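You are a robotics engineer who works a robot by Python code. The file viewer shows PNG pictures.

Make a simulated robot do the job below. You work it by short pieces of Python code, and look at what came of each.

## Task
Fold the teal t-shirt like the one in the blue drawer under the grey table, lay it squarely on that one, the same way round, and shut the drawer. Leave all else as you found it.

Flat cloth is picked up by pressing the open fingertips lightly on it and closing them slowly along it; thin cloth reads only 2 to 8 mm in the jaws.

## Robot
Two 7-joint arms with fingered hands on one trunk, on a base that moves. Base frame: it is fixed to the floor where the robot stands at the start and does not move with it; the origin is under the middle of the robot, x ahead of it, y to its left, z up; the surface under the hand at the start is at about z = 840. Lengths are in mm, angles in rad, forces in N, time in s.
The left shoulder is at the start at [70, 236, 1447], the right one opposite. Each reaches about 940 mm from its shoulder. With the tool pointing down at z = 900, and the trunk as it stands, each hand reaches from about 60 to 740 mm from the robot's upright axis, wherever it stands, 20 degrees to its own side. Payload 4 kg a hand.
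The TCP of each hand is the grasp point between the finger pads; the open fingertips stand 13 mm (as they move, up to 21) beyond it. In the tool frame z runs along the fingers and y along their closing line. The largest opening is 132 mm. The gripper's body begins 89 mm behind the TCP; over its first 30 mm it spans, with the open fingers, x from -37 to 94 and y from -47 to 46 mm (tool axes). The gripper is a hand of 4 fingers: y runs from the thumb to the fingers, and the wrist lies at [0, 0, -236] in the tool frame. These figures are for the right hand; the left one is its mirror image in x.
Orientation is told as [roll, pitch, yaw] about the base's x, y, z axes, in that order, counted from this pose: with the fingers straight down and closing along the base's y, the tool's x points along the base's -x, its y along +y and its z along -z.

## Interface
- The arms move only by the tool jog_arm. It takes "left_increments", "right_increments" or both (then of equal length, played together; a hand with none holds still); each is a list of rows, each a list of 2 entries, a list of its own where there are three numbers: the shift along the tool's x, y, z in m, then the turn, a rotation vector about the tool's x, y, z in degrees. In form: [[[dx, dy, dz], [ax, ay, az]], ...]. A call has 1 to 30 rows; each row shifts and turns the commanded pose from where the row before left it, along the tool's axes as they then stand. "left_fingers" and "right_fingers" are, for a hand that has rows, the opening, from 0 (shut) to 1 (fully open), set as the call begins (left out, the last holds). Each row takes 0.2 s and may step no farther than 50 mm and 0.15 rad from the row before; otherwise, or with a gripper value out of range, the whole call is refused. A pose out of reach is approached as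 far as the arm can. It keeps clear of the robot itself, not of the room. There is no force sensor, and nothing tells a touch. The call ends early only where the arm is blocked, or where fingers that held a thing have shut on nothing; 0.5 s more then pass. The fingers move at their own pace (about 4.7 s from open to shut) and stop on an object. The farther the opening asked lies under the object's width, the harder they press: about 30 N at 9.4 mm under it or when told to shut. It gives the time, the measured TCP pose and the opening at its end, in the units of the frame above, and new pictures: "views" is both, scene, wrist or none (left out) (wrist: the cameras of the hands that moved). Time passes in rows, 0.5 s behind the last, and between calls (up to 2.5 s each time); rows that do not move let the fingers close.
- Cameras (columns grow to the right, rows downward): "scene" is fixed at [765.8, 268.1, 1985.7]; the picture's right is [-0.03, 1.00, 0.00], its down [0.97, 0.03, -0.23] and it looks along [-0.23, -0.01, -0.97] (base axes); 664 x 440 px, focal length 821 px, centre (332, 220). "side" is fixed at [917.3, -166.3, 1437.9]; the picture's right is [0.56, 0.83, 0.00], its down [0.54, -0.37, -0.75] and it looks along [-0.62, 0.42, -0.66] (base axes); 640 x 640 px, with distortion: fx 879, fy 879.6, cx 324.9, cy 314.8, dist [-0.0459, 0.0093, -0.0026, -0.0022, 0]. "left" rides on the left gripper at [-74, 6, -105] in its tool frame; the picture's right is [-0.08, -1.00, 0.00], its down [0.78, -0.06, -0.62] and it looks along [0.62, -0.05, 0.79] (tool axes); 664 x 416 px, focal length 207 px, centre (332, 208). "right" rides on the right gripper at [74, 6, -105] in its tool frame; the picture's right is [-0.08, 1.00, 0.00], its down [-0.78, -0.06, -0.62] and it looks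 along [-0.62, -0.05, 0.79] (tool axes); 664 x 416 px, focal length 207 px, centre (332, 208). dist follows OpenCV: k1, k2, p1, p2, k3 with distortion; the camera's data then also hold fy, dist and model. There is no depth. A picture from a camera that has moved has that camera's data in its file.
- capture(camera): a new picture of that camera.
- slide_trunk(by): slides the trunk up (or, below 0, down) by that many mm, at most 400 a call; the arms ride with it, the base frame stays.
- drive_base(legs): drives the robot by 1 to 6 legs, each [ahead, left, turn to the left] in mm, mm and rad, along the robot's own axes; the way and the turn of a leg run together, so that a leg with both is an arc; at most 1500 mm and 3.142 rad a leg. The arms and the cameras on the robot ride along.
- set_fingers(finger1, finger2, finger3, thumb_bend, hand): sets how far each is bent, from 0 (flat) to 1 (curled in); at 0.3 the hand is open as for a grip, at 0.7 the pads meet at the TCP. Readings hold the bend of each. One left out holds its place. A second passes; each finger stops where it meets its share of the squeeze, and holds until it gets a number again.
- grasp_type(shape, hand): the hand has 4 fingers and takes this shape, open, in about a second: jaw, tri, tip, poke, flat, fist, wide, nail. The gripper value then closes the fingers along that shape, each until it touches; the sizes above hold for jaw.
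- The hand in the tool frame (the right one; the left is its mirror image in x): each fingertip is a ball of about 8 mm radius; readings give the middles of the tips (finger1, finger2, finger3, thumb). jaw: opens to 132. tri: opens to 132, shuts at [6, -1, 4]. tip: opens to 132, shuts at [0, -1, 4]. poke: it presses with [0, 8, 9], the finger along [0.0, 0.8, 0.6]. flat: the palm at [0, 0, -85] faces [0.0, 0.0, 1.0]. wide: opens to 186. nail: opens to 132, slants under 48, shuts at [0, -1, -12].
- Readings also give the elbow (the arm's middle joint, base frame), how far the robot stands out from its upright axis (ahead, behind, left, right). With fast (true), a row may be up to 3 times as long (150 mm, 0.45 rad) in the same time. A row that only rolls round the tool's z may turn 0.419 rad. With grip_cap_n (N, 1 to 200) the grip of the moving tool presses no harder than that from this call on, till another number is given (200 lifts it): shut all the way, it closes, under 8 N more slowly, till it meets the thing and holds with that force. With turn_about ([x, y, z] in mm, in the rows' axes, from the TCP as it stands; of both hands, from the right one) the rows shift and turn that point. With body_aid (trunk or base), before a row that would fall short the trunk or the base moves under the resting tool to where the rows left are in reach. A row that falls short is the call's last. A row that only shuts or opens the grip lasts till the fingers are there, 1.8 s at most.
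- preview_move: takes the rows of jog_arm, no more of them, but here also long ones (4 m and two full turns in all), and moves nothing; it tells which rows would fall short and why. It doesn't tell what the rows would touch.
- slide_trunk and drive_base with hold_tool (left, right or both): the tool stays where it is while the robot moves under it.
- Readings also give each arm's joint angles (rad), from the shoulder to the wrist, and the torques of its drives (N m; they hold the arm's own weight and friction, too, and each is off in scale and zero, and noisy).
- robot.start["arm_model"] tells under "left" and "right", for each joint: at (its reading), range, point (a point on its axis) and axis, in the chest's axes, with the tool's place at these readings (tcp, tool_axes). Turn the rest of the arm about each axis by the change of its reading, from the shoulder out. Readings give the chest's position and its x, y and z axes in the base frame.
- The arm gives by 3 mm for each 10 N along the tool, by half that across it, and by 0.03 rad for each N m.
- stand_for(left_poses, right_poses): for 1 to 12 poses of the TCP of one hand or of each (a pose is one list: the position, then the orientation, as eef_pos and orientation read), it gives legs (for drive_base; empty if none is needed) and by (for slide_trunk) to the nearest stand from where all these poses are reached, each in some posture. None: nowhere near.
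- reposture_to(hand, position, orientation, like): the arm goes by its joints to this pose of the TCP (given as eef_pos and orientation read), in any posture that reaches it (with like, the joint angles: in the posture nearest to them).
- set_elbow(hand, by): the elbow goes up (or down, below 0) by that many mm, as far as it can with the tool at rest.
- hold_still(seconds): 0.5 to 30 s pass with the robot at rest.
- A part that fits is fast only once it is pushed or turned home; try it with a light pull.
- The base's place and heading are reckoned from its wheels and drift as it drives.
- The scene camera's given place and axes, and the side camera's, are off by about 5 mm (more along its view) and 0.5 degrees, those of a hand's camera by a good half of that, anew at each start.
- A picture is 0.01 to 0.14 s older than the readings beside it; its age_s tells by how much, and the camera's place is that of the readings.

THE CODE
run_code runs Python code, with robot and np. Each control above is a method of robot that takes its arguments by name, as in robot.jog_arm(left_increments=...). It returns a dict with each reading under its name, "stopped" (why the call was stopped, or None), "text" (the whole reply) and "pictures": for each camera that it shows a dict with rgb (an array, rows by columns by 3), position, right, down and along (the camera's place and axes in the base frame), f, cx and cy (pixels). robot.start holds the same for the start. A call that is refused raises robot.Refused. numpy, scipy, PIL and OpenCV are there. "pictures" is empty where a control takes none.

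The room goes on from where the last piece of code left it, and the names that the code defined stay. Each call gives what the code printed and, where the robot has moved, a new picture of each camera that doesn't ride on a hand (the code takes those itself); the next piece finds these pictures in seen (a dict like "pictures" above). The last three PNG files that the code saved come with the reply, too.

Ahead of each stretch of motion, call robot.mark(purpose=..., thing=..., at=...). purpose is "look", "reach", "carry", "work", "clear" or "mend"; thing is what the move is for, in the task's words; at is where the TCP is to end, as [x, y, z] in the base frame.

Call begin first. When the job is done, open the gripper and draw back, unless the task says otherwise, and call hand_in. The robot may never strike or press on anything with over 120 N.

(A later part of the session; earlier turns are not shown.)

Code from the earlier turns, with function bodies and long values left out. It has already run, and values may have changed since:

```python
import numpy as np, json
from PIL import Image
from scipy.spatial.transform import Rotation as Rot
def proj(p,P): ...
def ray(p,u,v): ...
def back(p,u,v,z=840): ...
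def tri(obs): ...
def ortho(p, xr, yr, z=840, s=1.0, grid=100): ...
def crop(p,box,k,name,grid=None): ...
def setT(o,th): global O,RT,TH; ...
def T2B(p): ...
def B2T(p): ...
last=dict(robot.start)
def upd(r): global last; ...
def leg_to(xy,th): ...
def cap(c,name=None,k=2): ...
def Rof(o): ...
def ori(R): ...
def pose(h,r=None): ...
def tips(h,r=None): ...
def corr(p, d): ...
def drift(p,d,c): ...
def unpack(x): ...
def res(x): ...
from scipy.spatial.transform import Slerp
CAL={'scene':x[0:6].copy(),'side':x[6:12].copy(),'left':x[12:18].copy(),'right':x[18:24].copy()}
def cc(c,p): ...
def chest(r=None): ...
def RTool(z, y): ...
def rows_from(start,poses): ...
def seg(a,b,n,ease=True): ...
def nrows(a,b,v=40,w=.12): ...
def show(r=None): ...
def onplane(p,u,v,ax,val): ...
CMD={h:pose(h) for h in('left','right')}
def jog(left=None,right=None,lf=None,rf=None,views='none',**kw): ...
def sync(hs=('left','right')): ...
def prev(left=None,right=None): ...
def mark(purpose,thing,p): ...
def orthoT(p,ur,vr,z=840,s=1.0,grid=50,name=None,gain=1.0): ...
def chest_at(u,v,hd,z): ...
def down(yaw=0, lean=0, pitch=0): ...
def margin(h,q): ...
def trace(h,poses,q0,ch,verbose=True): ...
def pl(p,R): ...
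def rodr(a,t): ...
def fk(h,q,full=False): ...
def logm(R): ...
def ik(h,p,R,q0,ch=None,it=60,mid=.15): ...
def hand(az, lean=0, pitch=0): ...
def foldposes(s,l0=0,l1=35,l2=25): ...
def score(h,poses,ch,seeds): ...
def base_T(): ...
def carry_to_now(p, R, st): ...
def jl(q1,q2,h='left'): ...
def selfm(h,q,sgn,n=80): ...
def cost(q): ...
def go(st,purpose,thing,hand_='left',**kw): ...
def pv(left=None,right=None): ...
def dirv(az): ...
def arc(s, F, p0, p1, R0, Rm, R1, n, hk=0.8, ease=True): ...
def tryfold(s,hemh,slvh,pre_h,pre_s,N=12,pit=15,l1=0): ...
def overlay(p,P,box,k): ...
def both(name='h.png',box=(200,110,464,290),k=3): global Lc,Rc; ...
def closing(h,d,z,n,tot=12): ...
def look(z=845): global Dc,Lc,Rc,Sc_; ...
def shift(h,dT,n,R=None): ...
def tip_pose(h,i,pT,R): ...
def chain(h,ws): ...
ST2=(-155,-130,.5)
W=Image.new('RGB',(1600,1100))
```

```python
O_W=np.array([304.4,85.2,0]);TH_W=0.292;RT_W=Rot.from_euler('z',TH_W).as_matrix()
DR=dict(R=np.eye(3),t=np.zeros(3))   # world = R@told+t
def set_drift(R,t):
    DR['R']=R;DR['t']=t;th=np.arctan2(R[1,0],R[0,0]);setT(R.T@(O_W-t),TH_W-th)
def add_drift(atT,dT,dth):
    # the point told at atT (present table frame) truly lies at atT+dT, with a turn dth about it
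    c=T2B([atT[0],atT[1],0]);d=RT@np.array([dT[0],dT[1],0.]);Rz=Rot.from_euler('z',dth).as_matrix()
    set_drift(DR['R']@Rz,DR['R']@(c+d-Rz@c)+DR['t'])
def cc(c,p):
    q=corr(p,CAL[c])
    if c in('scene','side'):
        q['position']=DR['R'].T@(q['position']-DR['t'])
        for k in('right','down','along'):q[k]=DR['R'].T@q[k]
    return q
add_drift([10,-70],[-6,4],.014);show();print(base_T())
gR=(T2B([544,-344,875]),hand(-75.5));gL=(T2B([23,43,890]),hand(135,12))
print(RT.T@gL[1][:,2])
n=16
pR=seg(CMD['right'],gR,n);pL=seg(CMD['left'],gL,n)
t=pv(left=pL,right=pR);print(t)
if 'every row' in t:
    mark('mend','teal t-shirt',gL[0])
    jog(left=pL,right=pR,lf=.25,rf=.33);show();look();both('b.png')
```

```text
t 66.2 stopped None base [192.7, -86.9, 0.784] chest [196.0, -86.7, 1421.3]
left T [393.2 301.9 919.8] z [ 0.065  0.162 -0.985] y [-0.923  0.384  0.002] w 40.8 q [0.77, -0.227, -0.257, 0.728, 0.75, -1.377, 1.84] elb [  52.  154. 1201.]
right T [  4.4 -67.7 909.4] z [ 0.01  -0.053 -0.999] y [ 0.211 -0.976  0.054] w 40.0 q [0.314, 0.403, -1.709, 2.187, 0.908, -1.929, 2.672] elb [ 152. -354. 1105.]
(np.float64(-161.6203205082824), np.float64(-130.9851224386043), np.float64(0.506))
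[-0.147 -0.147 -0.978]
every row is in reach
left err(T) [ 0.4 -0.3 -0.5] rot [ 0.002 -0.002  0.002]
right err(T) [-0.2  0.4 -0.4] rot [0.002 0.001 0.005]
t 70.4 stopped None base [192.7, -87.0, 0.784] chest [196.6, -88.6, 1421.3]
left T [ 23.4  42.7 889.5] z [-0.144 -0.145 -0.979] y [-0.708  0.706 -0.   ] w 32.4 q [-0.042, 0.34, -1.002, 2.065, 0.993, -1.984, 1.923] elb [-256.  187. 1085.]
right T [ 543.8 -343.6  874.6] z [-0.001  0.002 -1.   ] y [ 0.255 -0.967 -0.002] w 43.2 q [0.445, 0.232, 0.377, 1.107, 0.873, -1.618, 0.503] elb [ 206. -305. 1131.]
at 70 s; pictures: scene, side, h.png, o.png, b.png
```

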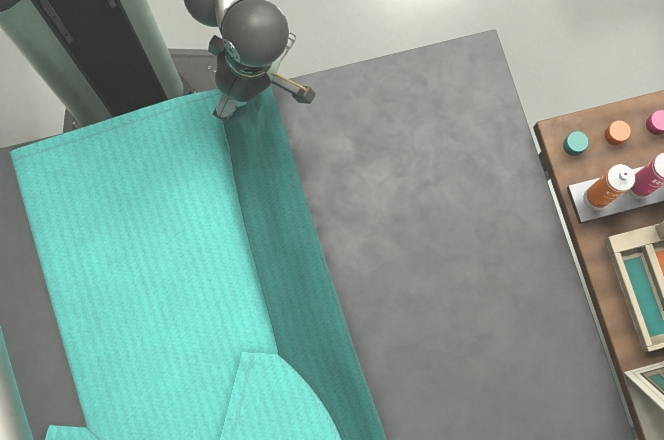

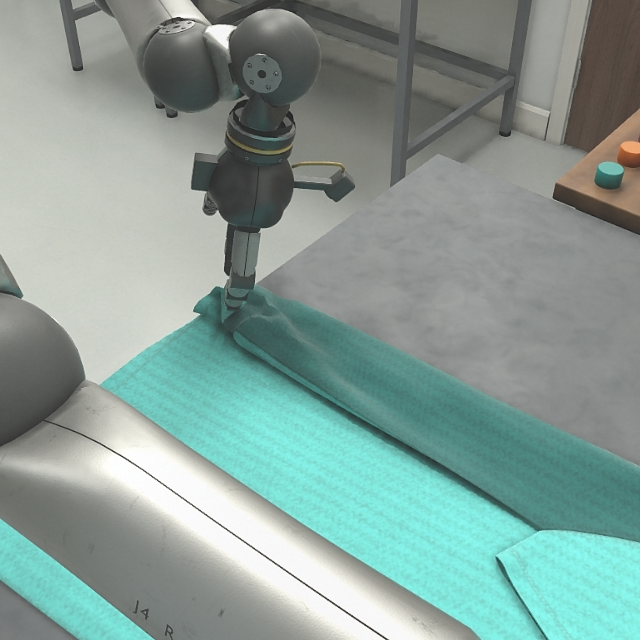

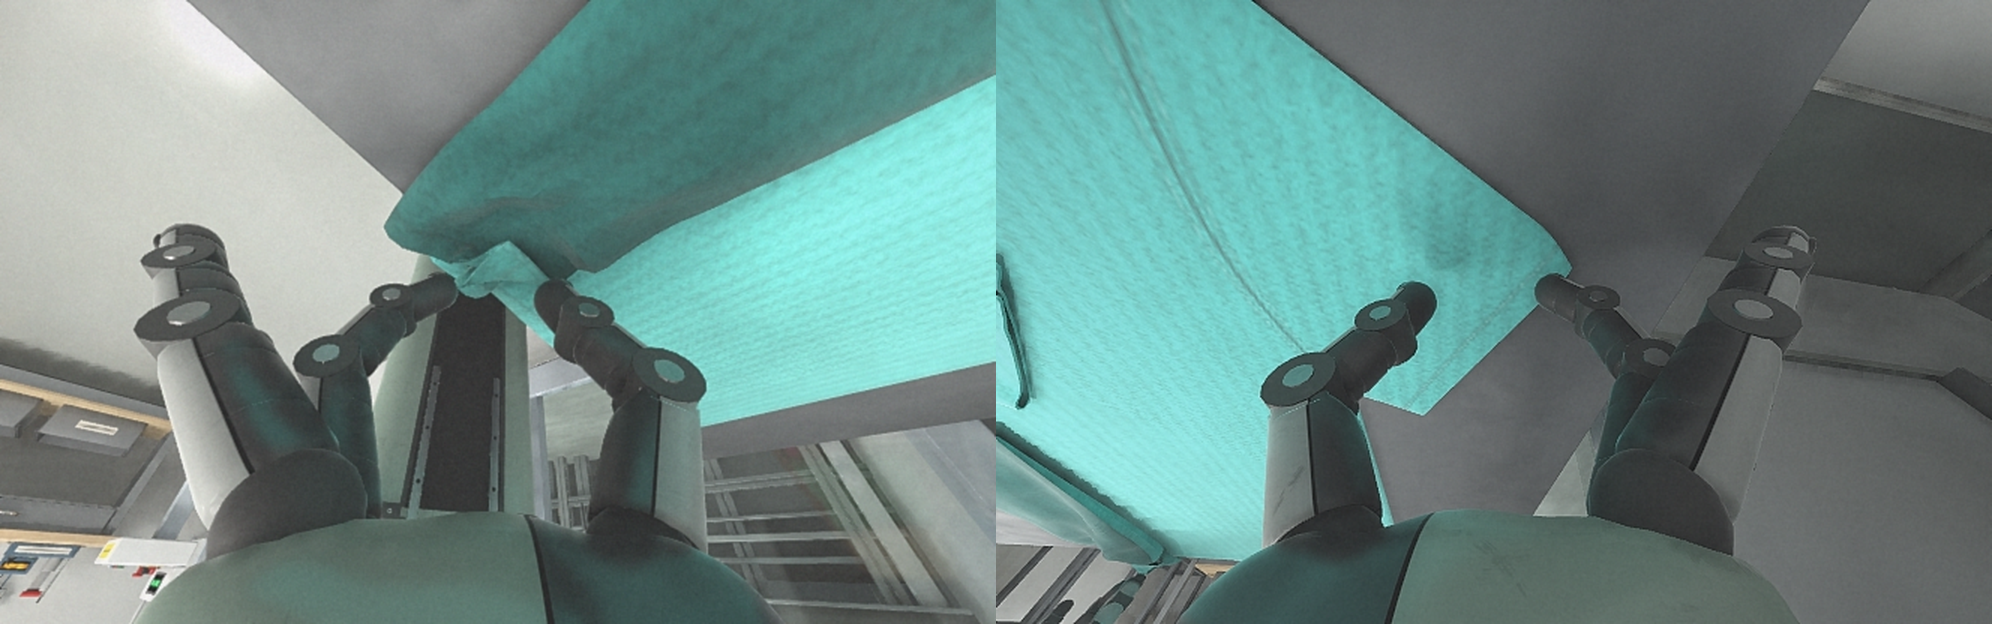

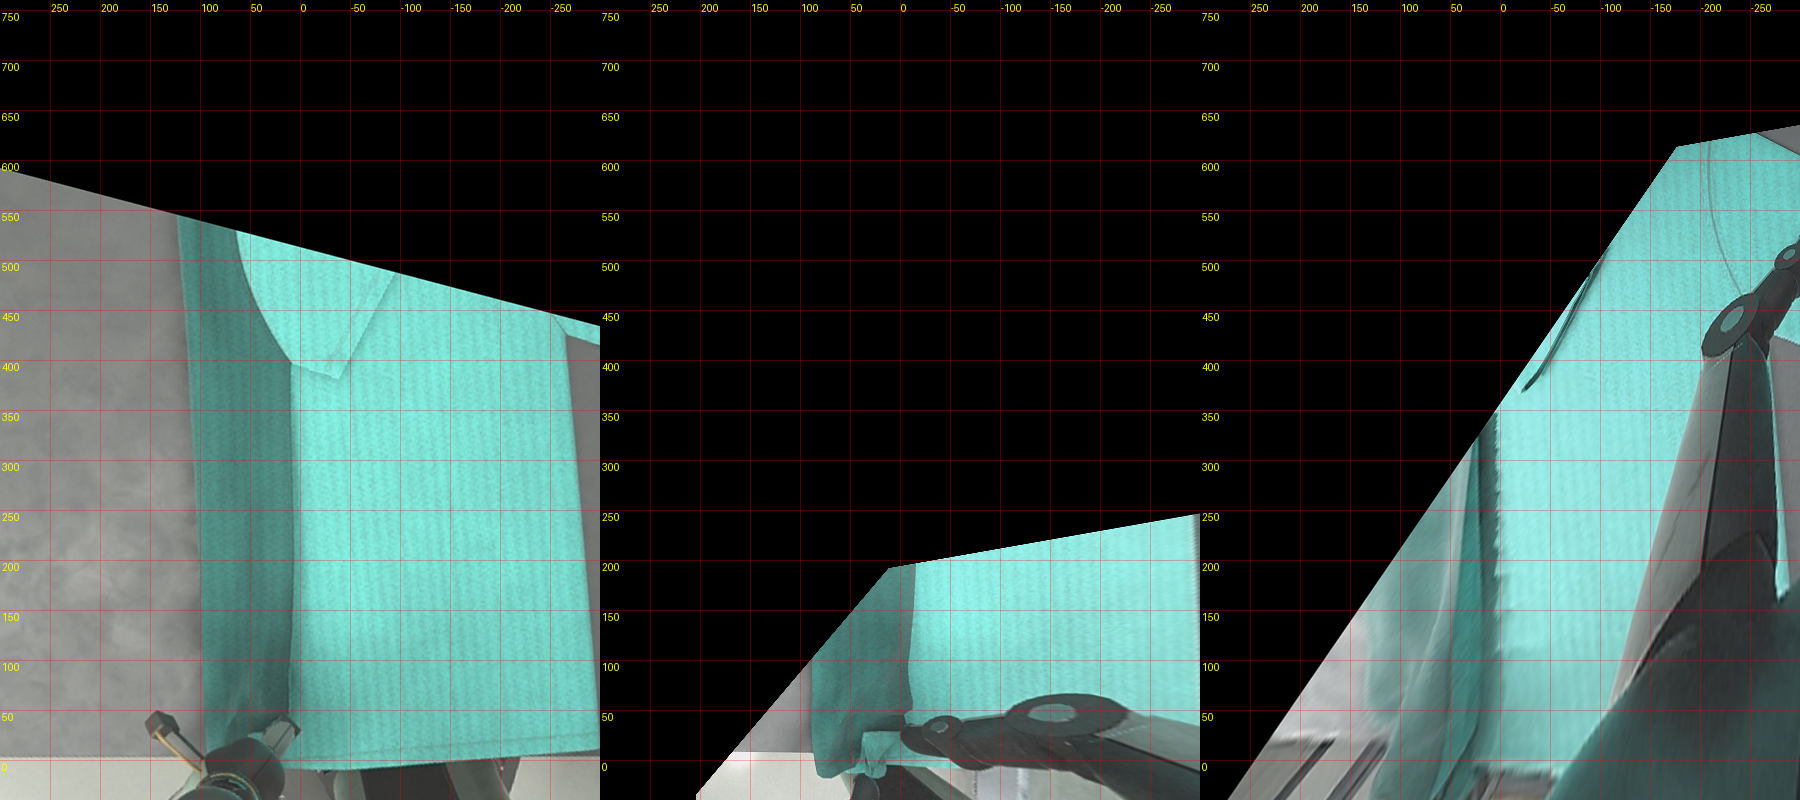

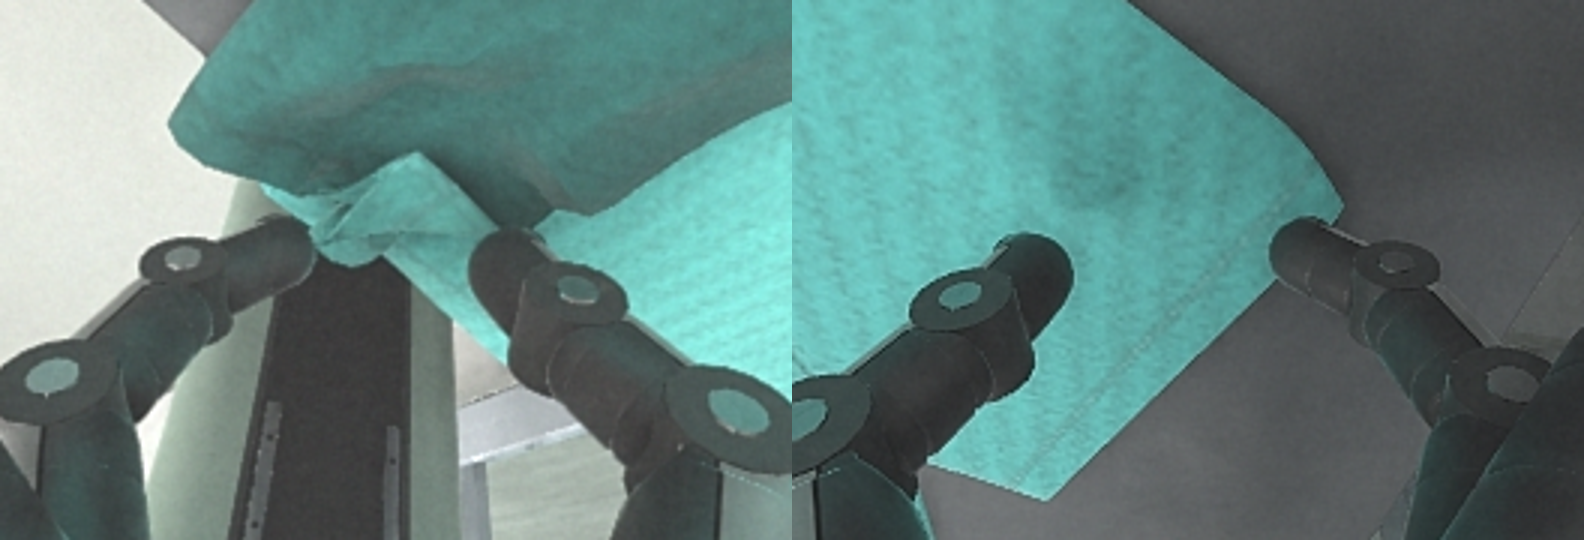

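```python
for z in(856,860,864):print(z,B2T(back(Lc,338.6,160.2,z)),'table edge',B2T(back(Lc,268,128,z-20)))
print(B2T(tri([(Lc,338.6,160.2),(Dc,246.5,302)])[0]))
tp=B2T(back(Lc,338.6,160.2,861))
c_=tp+13*dirv(-135);c_[2]=865
gL=(T2B(c_),hand(135,8))
jog(left=seg(CMD['left'],gL,4));print(B2T(tips('left')));both('b.png');crop(cc('side',cap('side')),(160,230,320,385),7,'a.png')
```

```text
856 [ 33.077  43.134 856.   ] table edge [  2.465  86.187 836.   ]
860 [ 34.928  45.484 860.   ] table edge [  4.925  86.971 840.   ]
864 [ 36.778  47.834 864.   ] table edge [  7.386  87.755 844.   ]
[ 36.381  48.05  865.15 ]
left err(T) [ 0.3 -0.5 -1. ] rot [0.001 0.002 0.001]
[[-27.919 125.791 872.72 ]
 [  9.229  52.901 860.185]
 [-60.699  93.473 879.308]
 [ 44.5    17.605 859.493]]
at 72 s; pictures: scene, side, b.png, a.png
```

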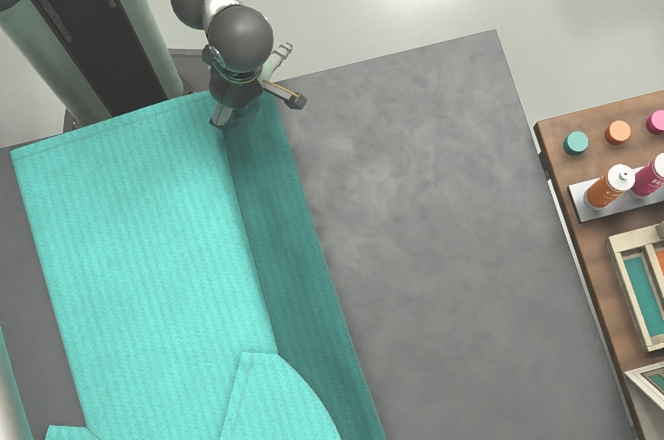

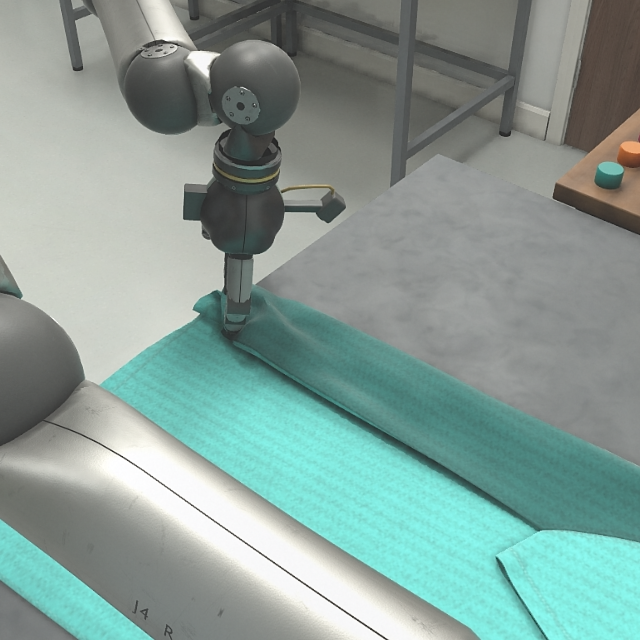

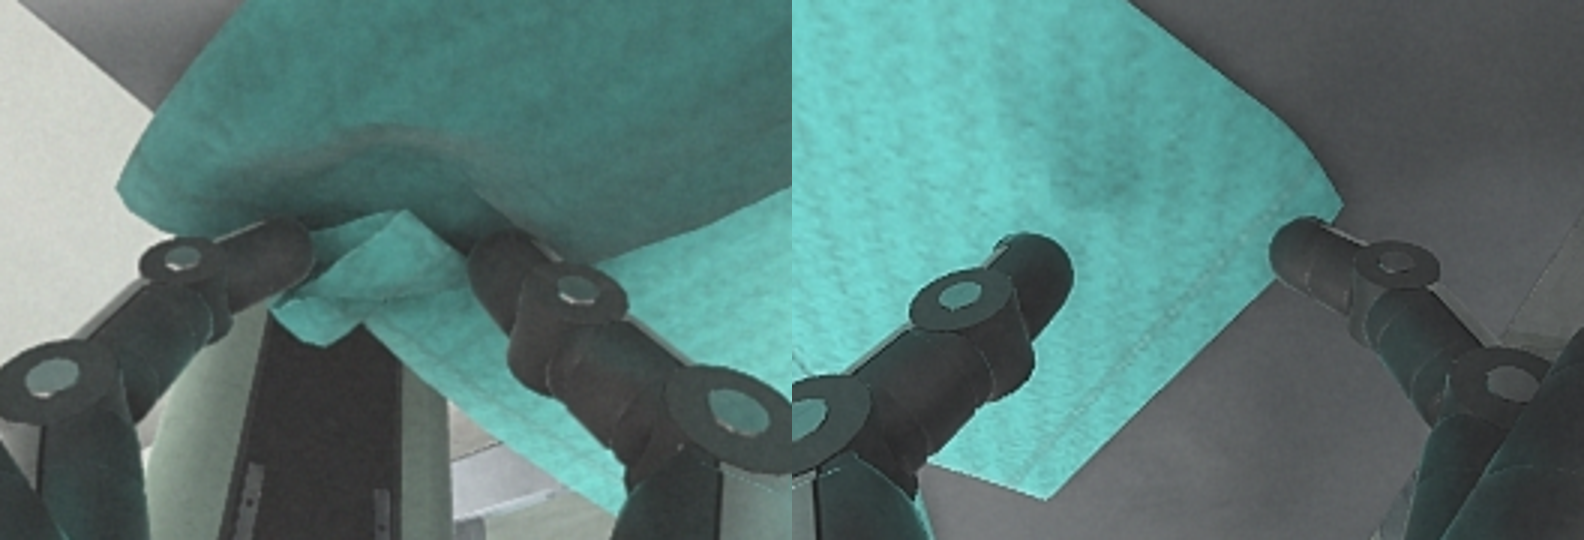

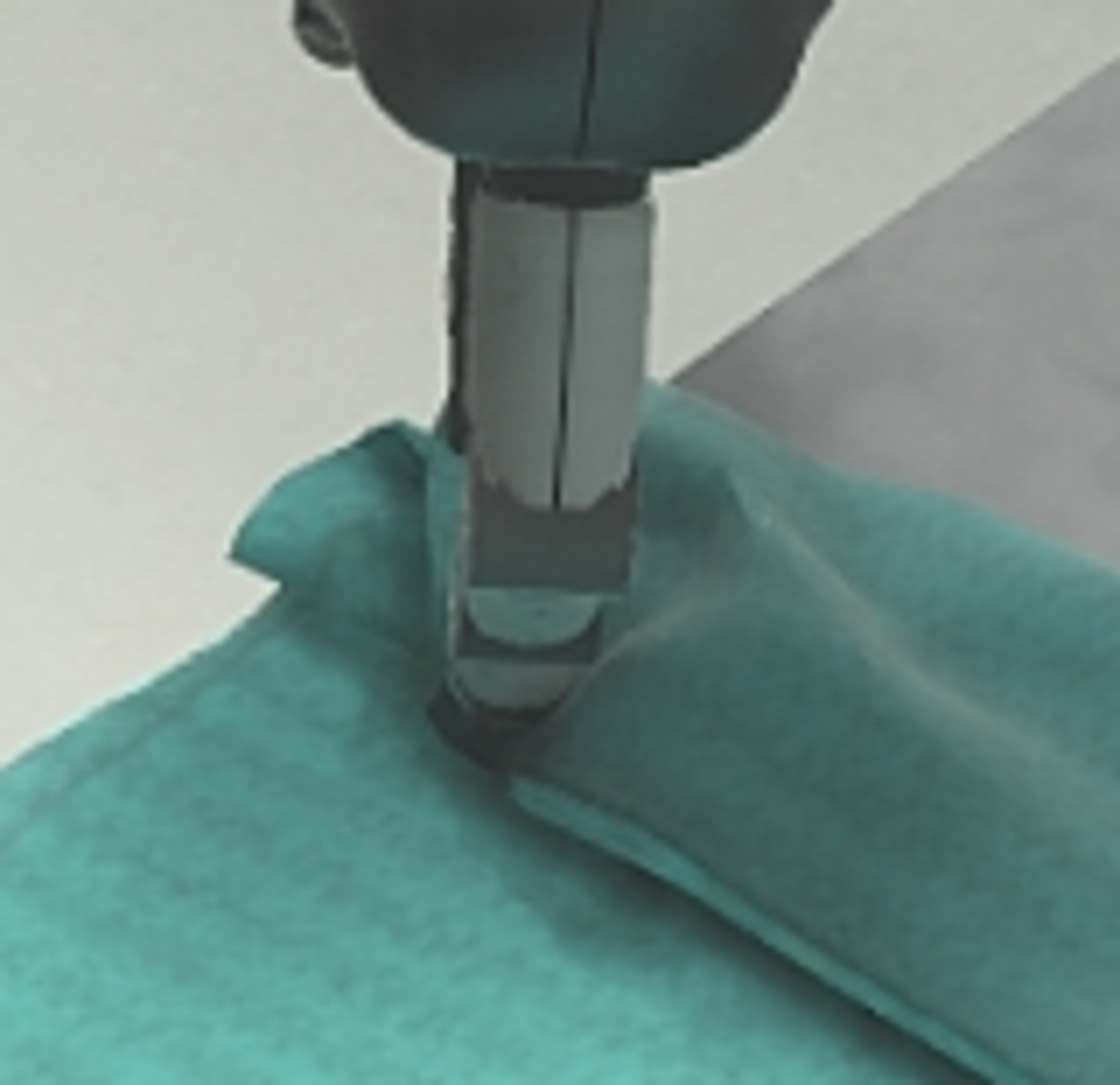

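```python
for z in(850,854,858,862):print(z,B2T(back(Lc,334.5,179.5,z)))
jog(left=shift('left',[0,0,-2.5],2)+[(CMD['left'][0]+[0,0,-2.5],CMD['left'][1])]*5,lf=0);print(B2T(tips('left')),last['left_grip_width']);both('b.png');crop(cc('side',cap('side')),(160,230,320,385),7,'a.png')
```

```text
850 [ 34.002  38.225 850.   ]
854 [ 36.012  40.636 854.   ]
858 [ 38.023  43.048 858.   ]
862 [ 40.033  45.459 862.   ]
left err(T) [ 0.5 -0.2 -0.2] rot [0.001 0.002 0.001]
[[-27.741 126.052 871.02 ]
 [ 20.342  42.186 855.23 ]
 [-60.521  93.734 877.608]
 [ 35.402  27.397 858.498]] 0.0
at 74 s; pictures: scene, side, b.png, a.png
```

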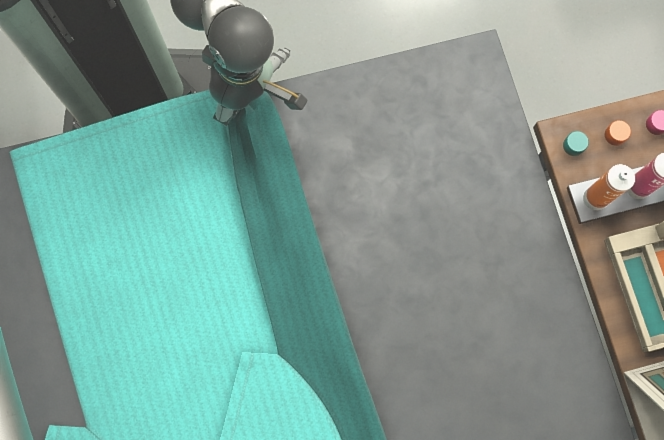

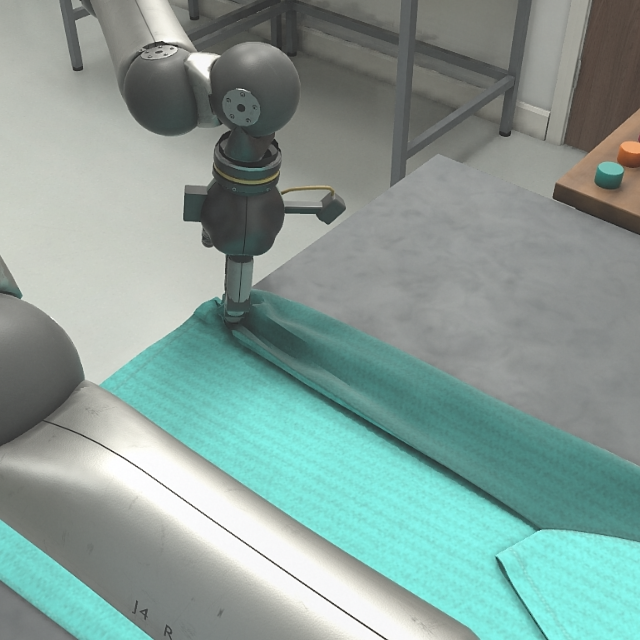

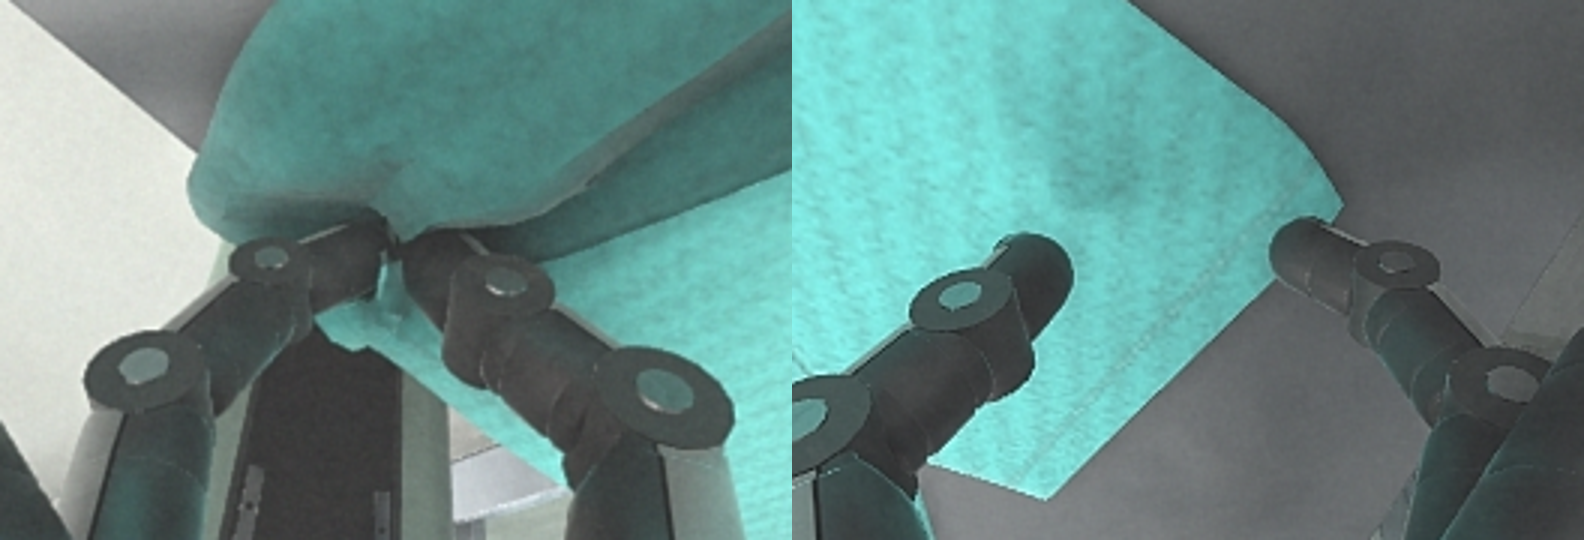

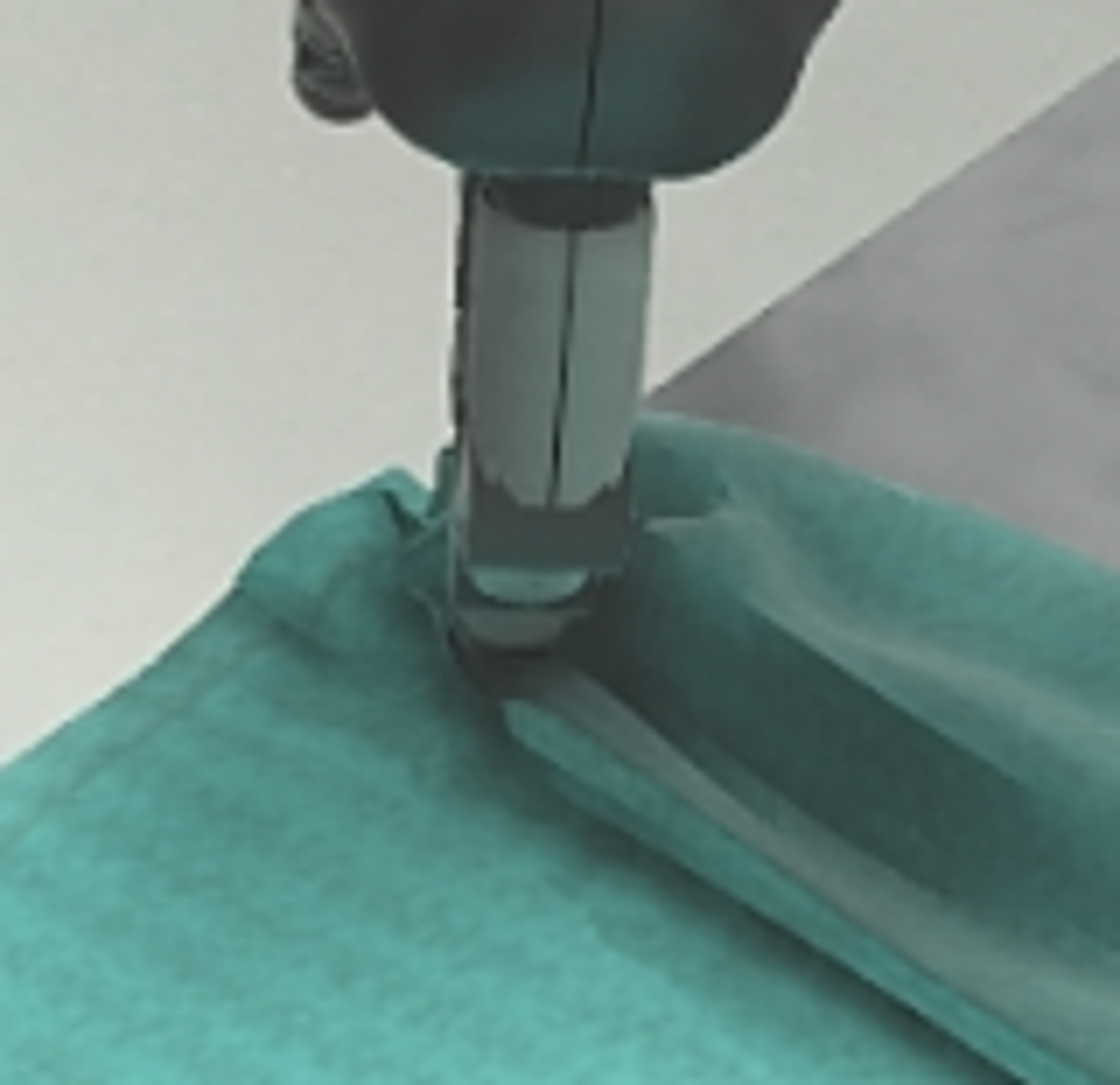

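```python
jog(left=shift('left',[-8,-10,25],4));print(B2T(tips('left')),last['left_grip_width']);both('b.png');crop(cc('side',cap('side')),(160,210,340,385),6,'a.png');crop(cc('scene',cap('scene')),(180,50,320,170),8,'c.png')
```

```text
left err(T) [ 0.1  0.1 -1.1] rot [0.003 0.001 0.001]
[[-20.385  97.649 879.746]
 [ 12.203  30.771 880.998]
 [-53.074  65.423 885.819]
 [ 25.949  18.064 883.165]] 0.0
at 75 s; pictures: scene, side, b.png, a.png, c.png
```

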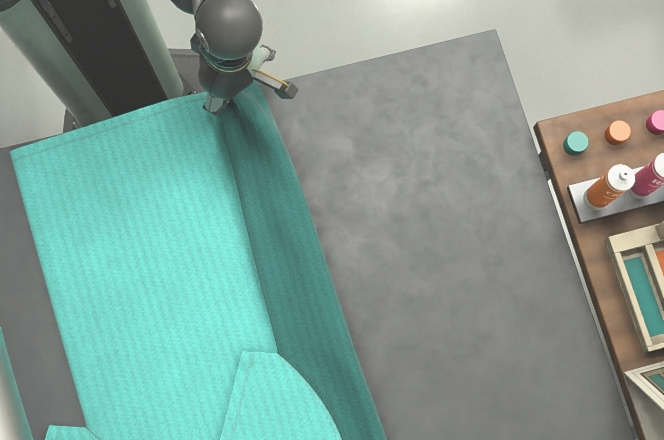

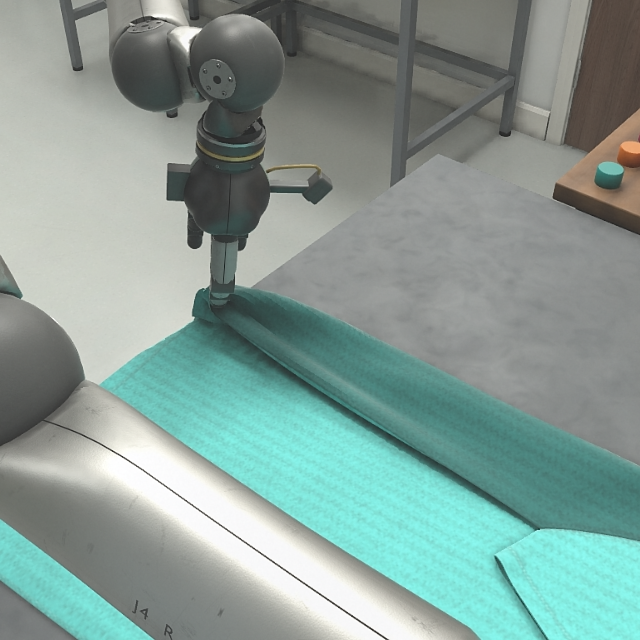

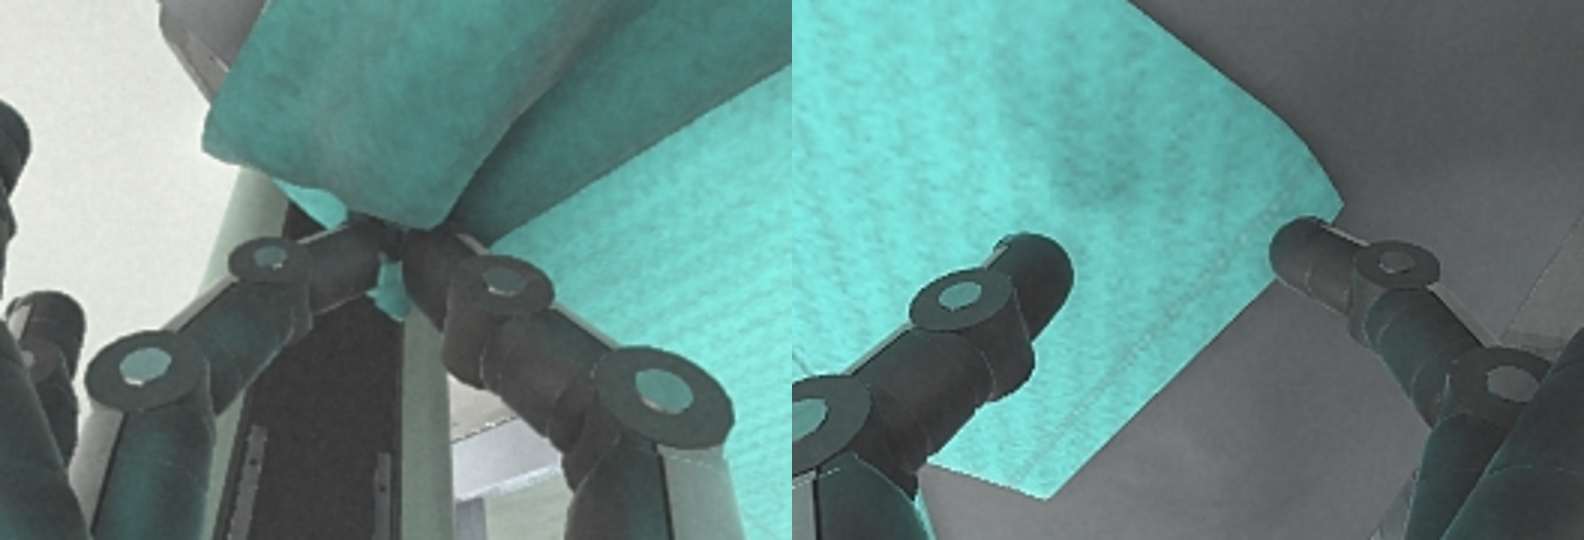

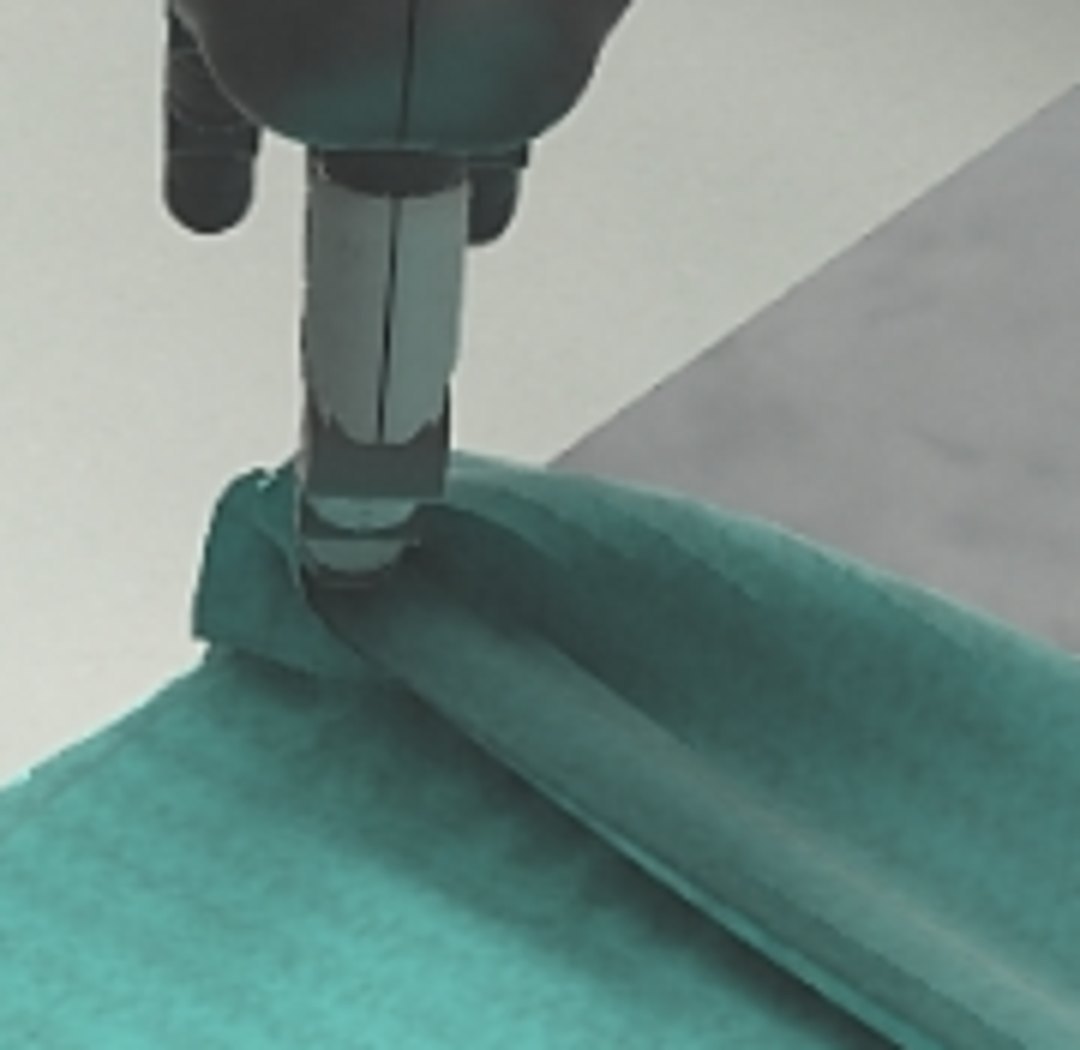

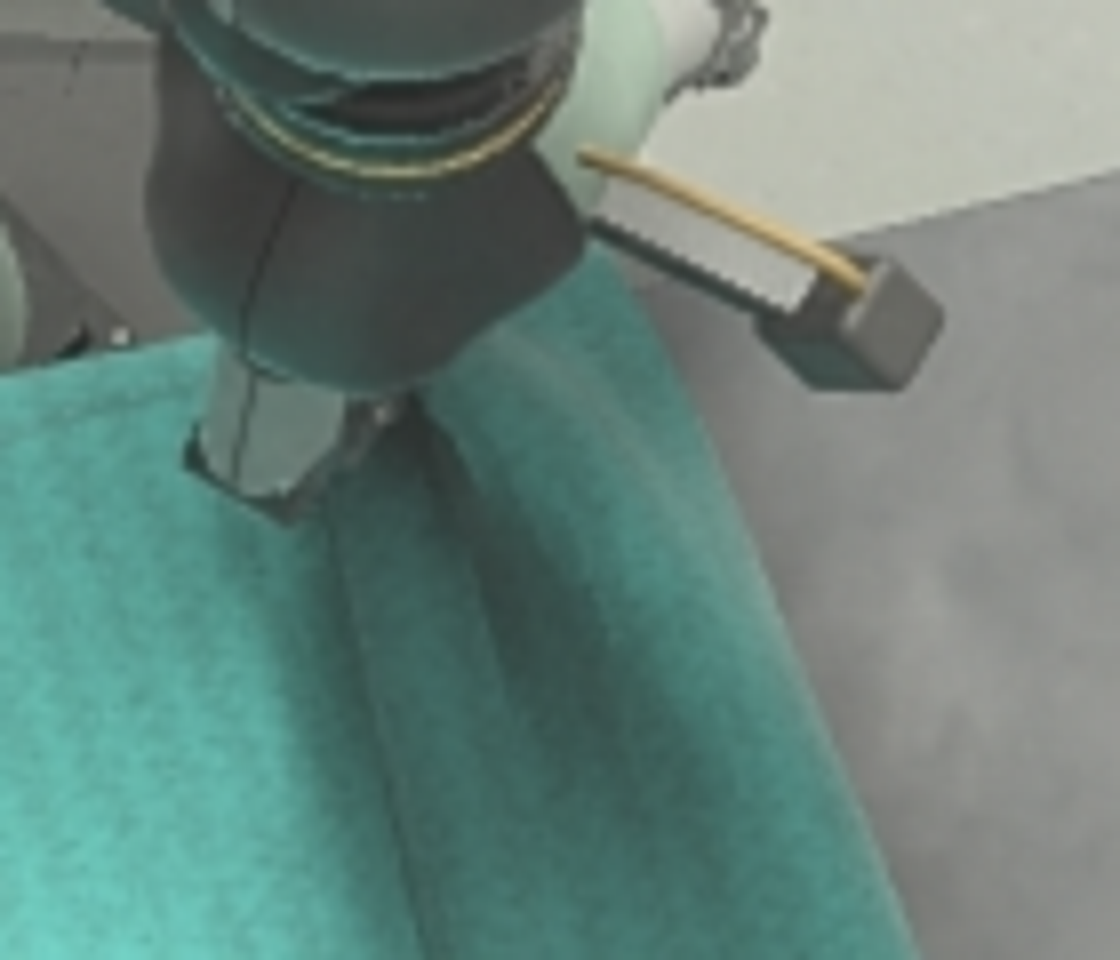

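```python
mark('mend','teal t-shirt',CMD['left'][0]+RT@[8,10,25])
jog(left=shift('left',[8,11,-24],4))
jog(left=[CMD['left']]*6,lf=.3)
print(B2T(tips('left')))
jog(left=shift('left',[0,-5,40],3))
both('b.png');crop(cc('side',cap('side')),(160,210,340,385),6,'a.png');crop(cc('scene',cap('scene')),(180,50,320,170),8,'c.png')
```

```text
left err(T) [ 0.4 -0.2 -0.4] rot [0.001 0.002 0.001]
left err(T) [ 0.6  0.1 -1.1] rot [0.001 0.002 0.001]
[[-21.433 119.647 862.061]
 [ 17.975  47.157 858.551]
 [-54.843  86.979 868.748]
 [ 38.857  25.605 860.583]]
left err(T) [ 0.6  0.2 -1.2] rot [0.003 0.001 0.001]
at 81 s; pictures: scene, side, b.png, a.png, c.png
```

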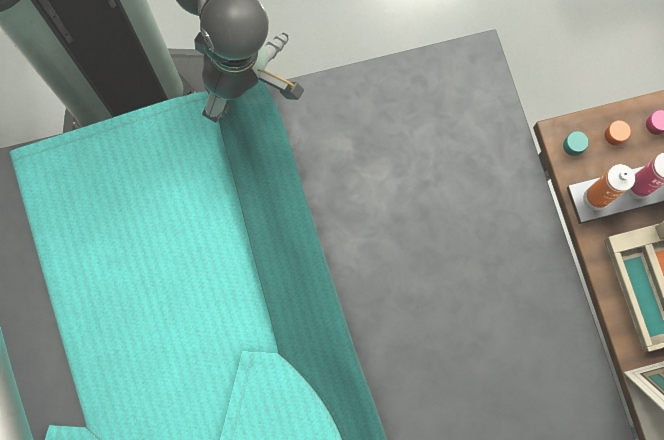

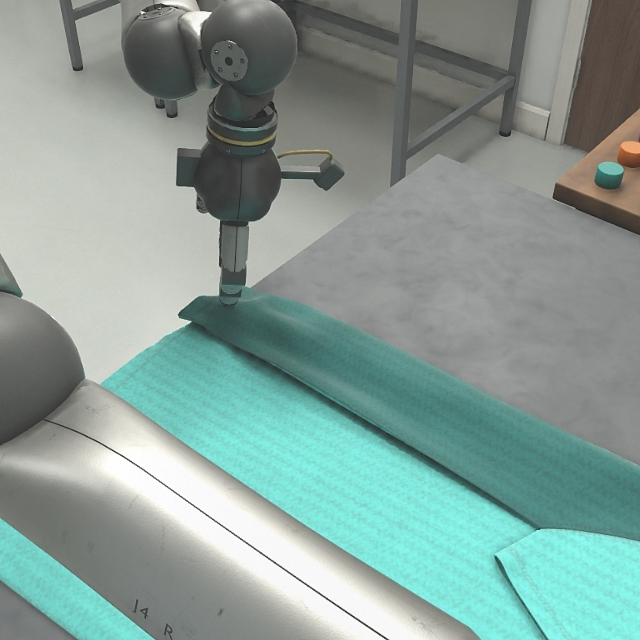

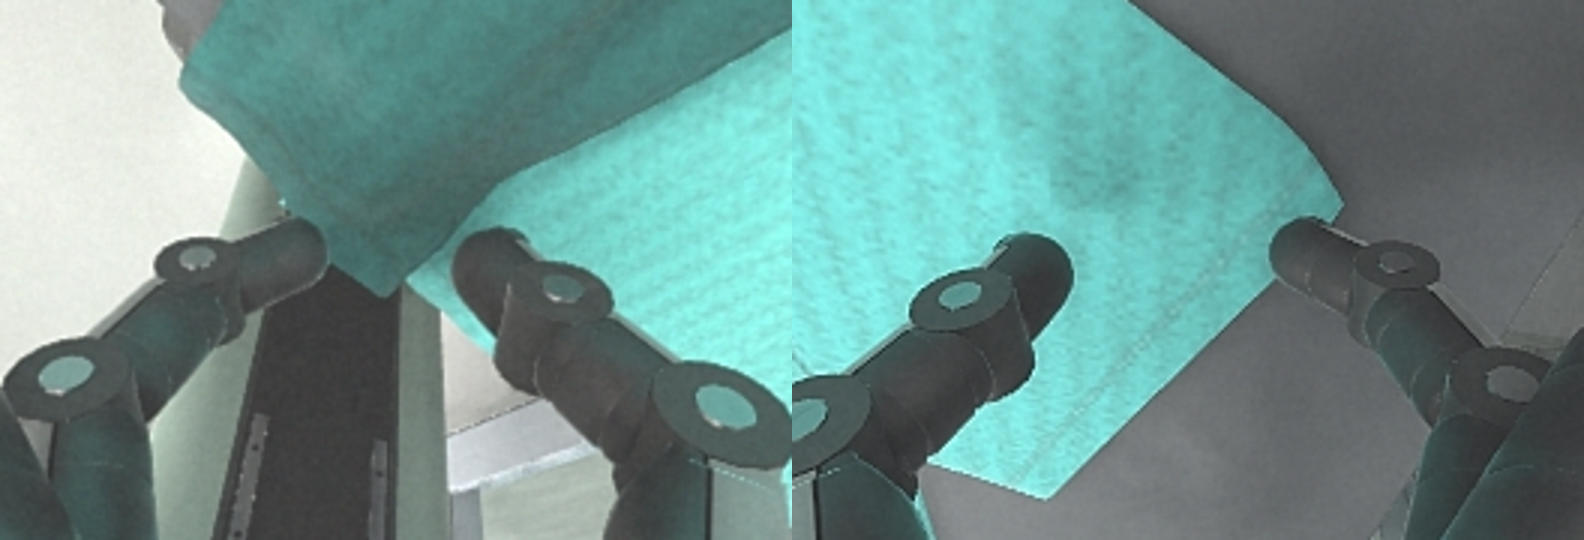

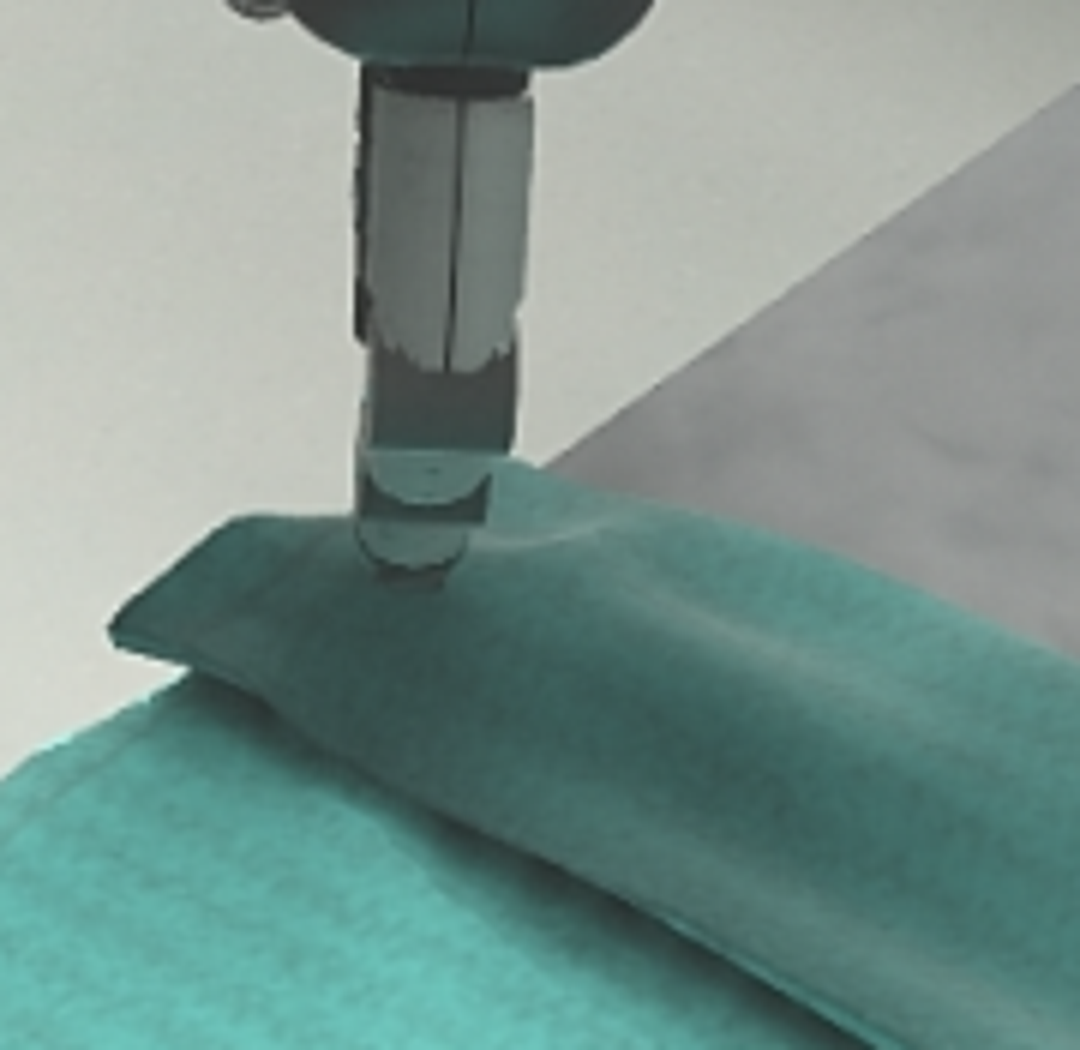

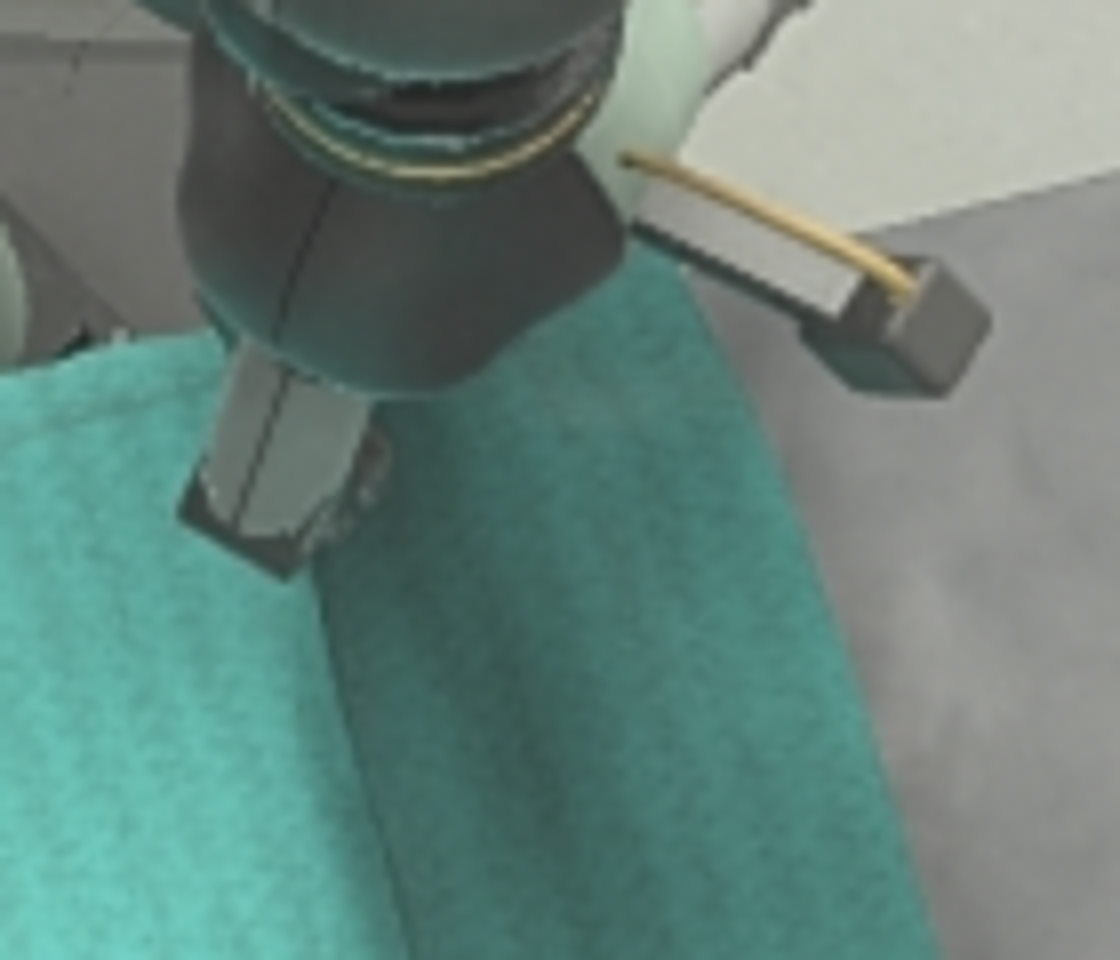

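```python
def arc2(p0,p1,R0,Rm,R1,n,hk=.85):
    p0=np.array(p0,float);p1=np.array(p1,float);r=np.linalg.norm((p1-p0)[:2])/2;sl=Slerp([0,.5,1],Rot.from_matrix([R0,Rm,R1]));out=[]
    for k in range(1,n+1):
        t=k/n;t=.5*t+.5*(3*t*t-2*t**3);a=np.pi*t;w=.75*(1-np.cos(a))/2+.25*t
        p=p0+(p1-p0)*w;p[2]+=hk*r*np.sin(a);out.append((T2B(p),sl(t).as_matrix()))
    return out
for ln in(0,-8,-15):
    gL=(T2B([37.5,-268.7,876]),hand(49.5,ln));g2=(T2B([37.5,-268.7,853]),gL[1]);g3=(T2B([50,-254,853]),gL[1])
    pL=seg(CMD['left'],gL,12)+[g2,g3]+arc2([50,-254,853],[42,-150,868],gL[1],hand(94.5,ln/2),hand(139.5,0,-10),12)
    pR=[CMD['right']]*13+[(T2B([540,-322,853]),hand(-75.5))]+arc2([540,-322,853],[514,5,875],hand(-75.5),hand(-85.5,12),hand(-95.5,10),12)
    print(ln,pv(left=pL,right=pR))
print(RT.T@hand(49.5,-8)[:,2])
Sc_=cc('scene',cap('scene'));orthoT(Sc_,(-60,600),(-450,300),z=845,s=.6,name='b.png')
orthoT(Rc,(400,640),(-440,-200),z=843,s=.3,grid=20,name='a.png')
```

```text
0 left hand would fall short: row 11, 12, 13, 14, 15, 16, 17, 18 (row 11: the arm would meet the robot's body; short by 18.0 mm and 0.087 rad; another posture of the arm reaches the last pose; with body_aid the robot looks for a place from which the rows are in reach)
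-8 every row is in reach
-15 every row is in reach
[ 0.106 -0.09  -0.99 ]
at 81 s; pictures: scene, side, b.png, a.png
```

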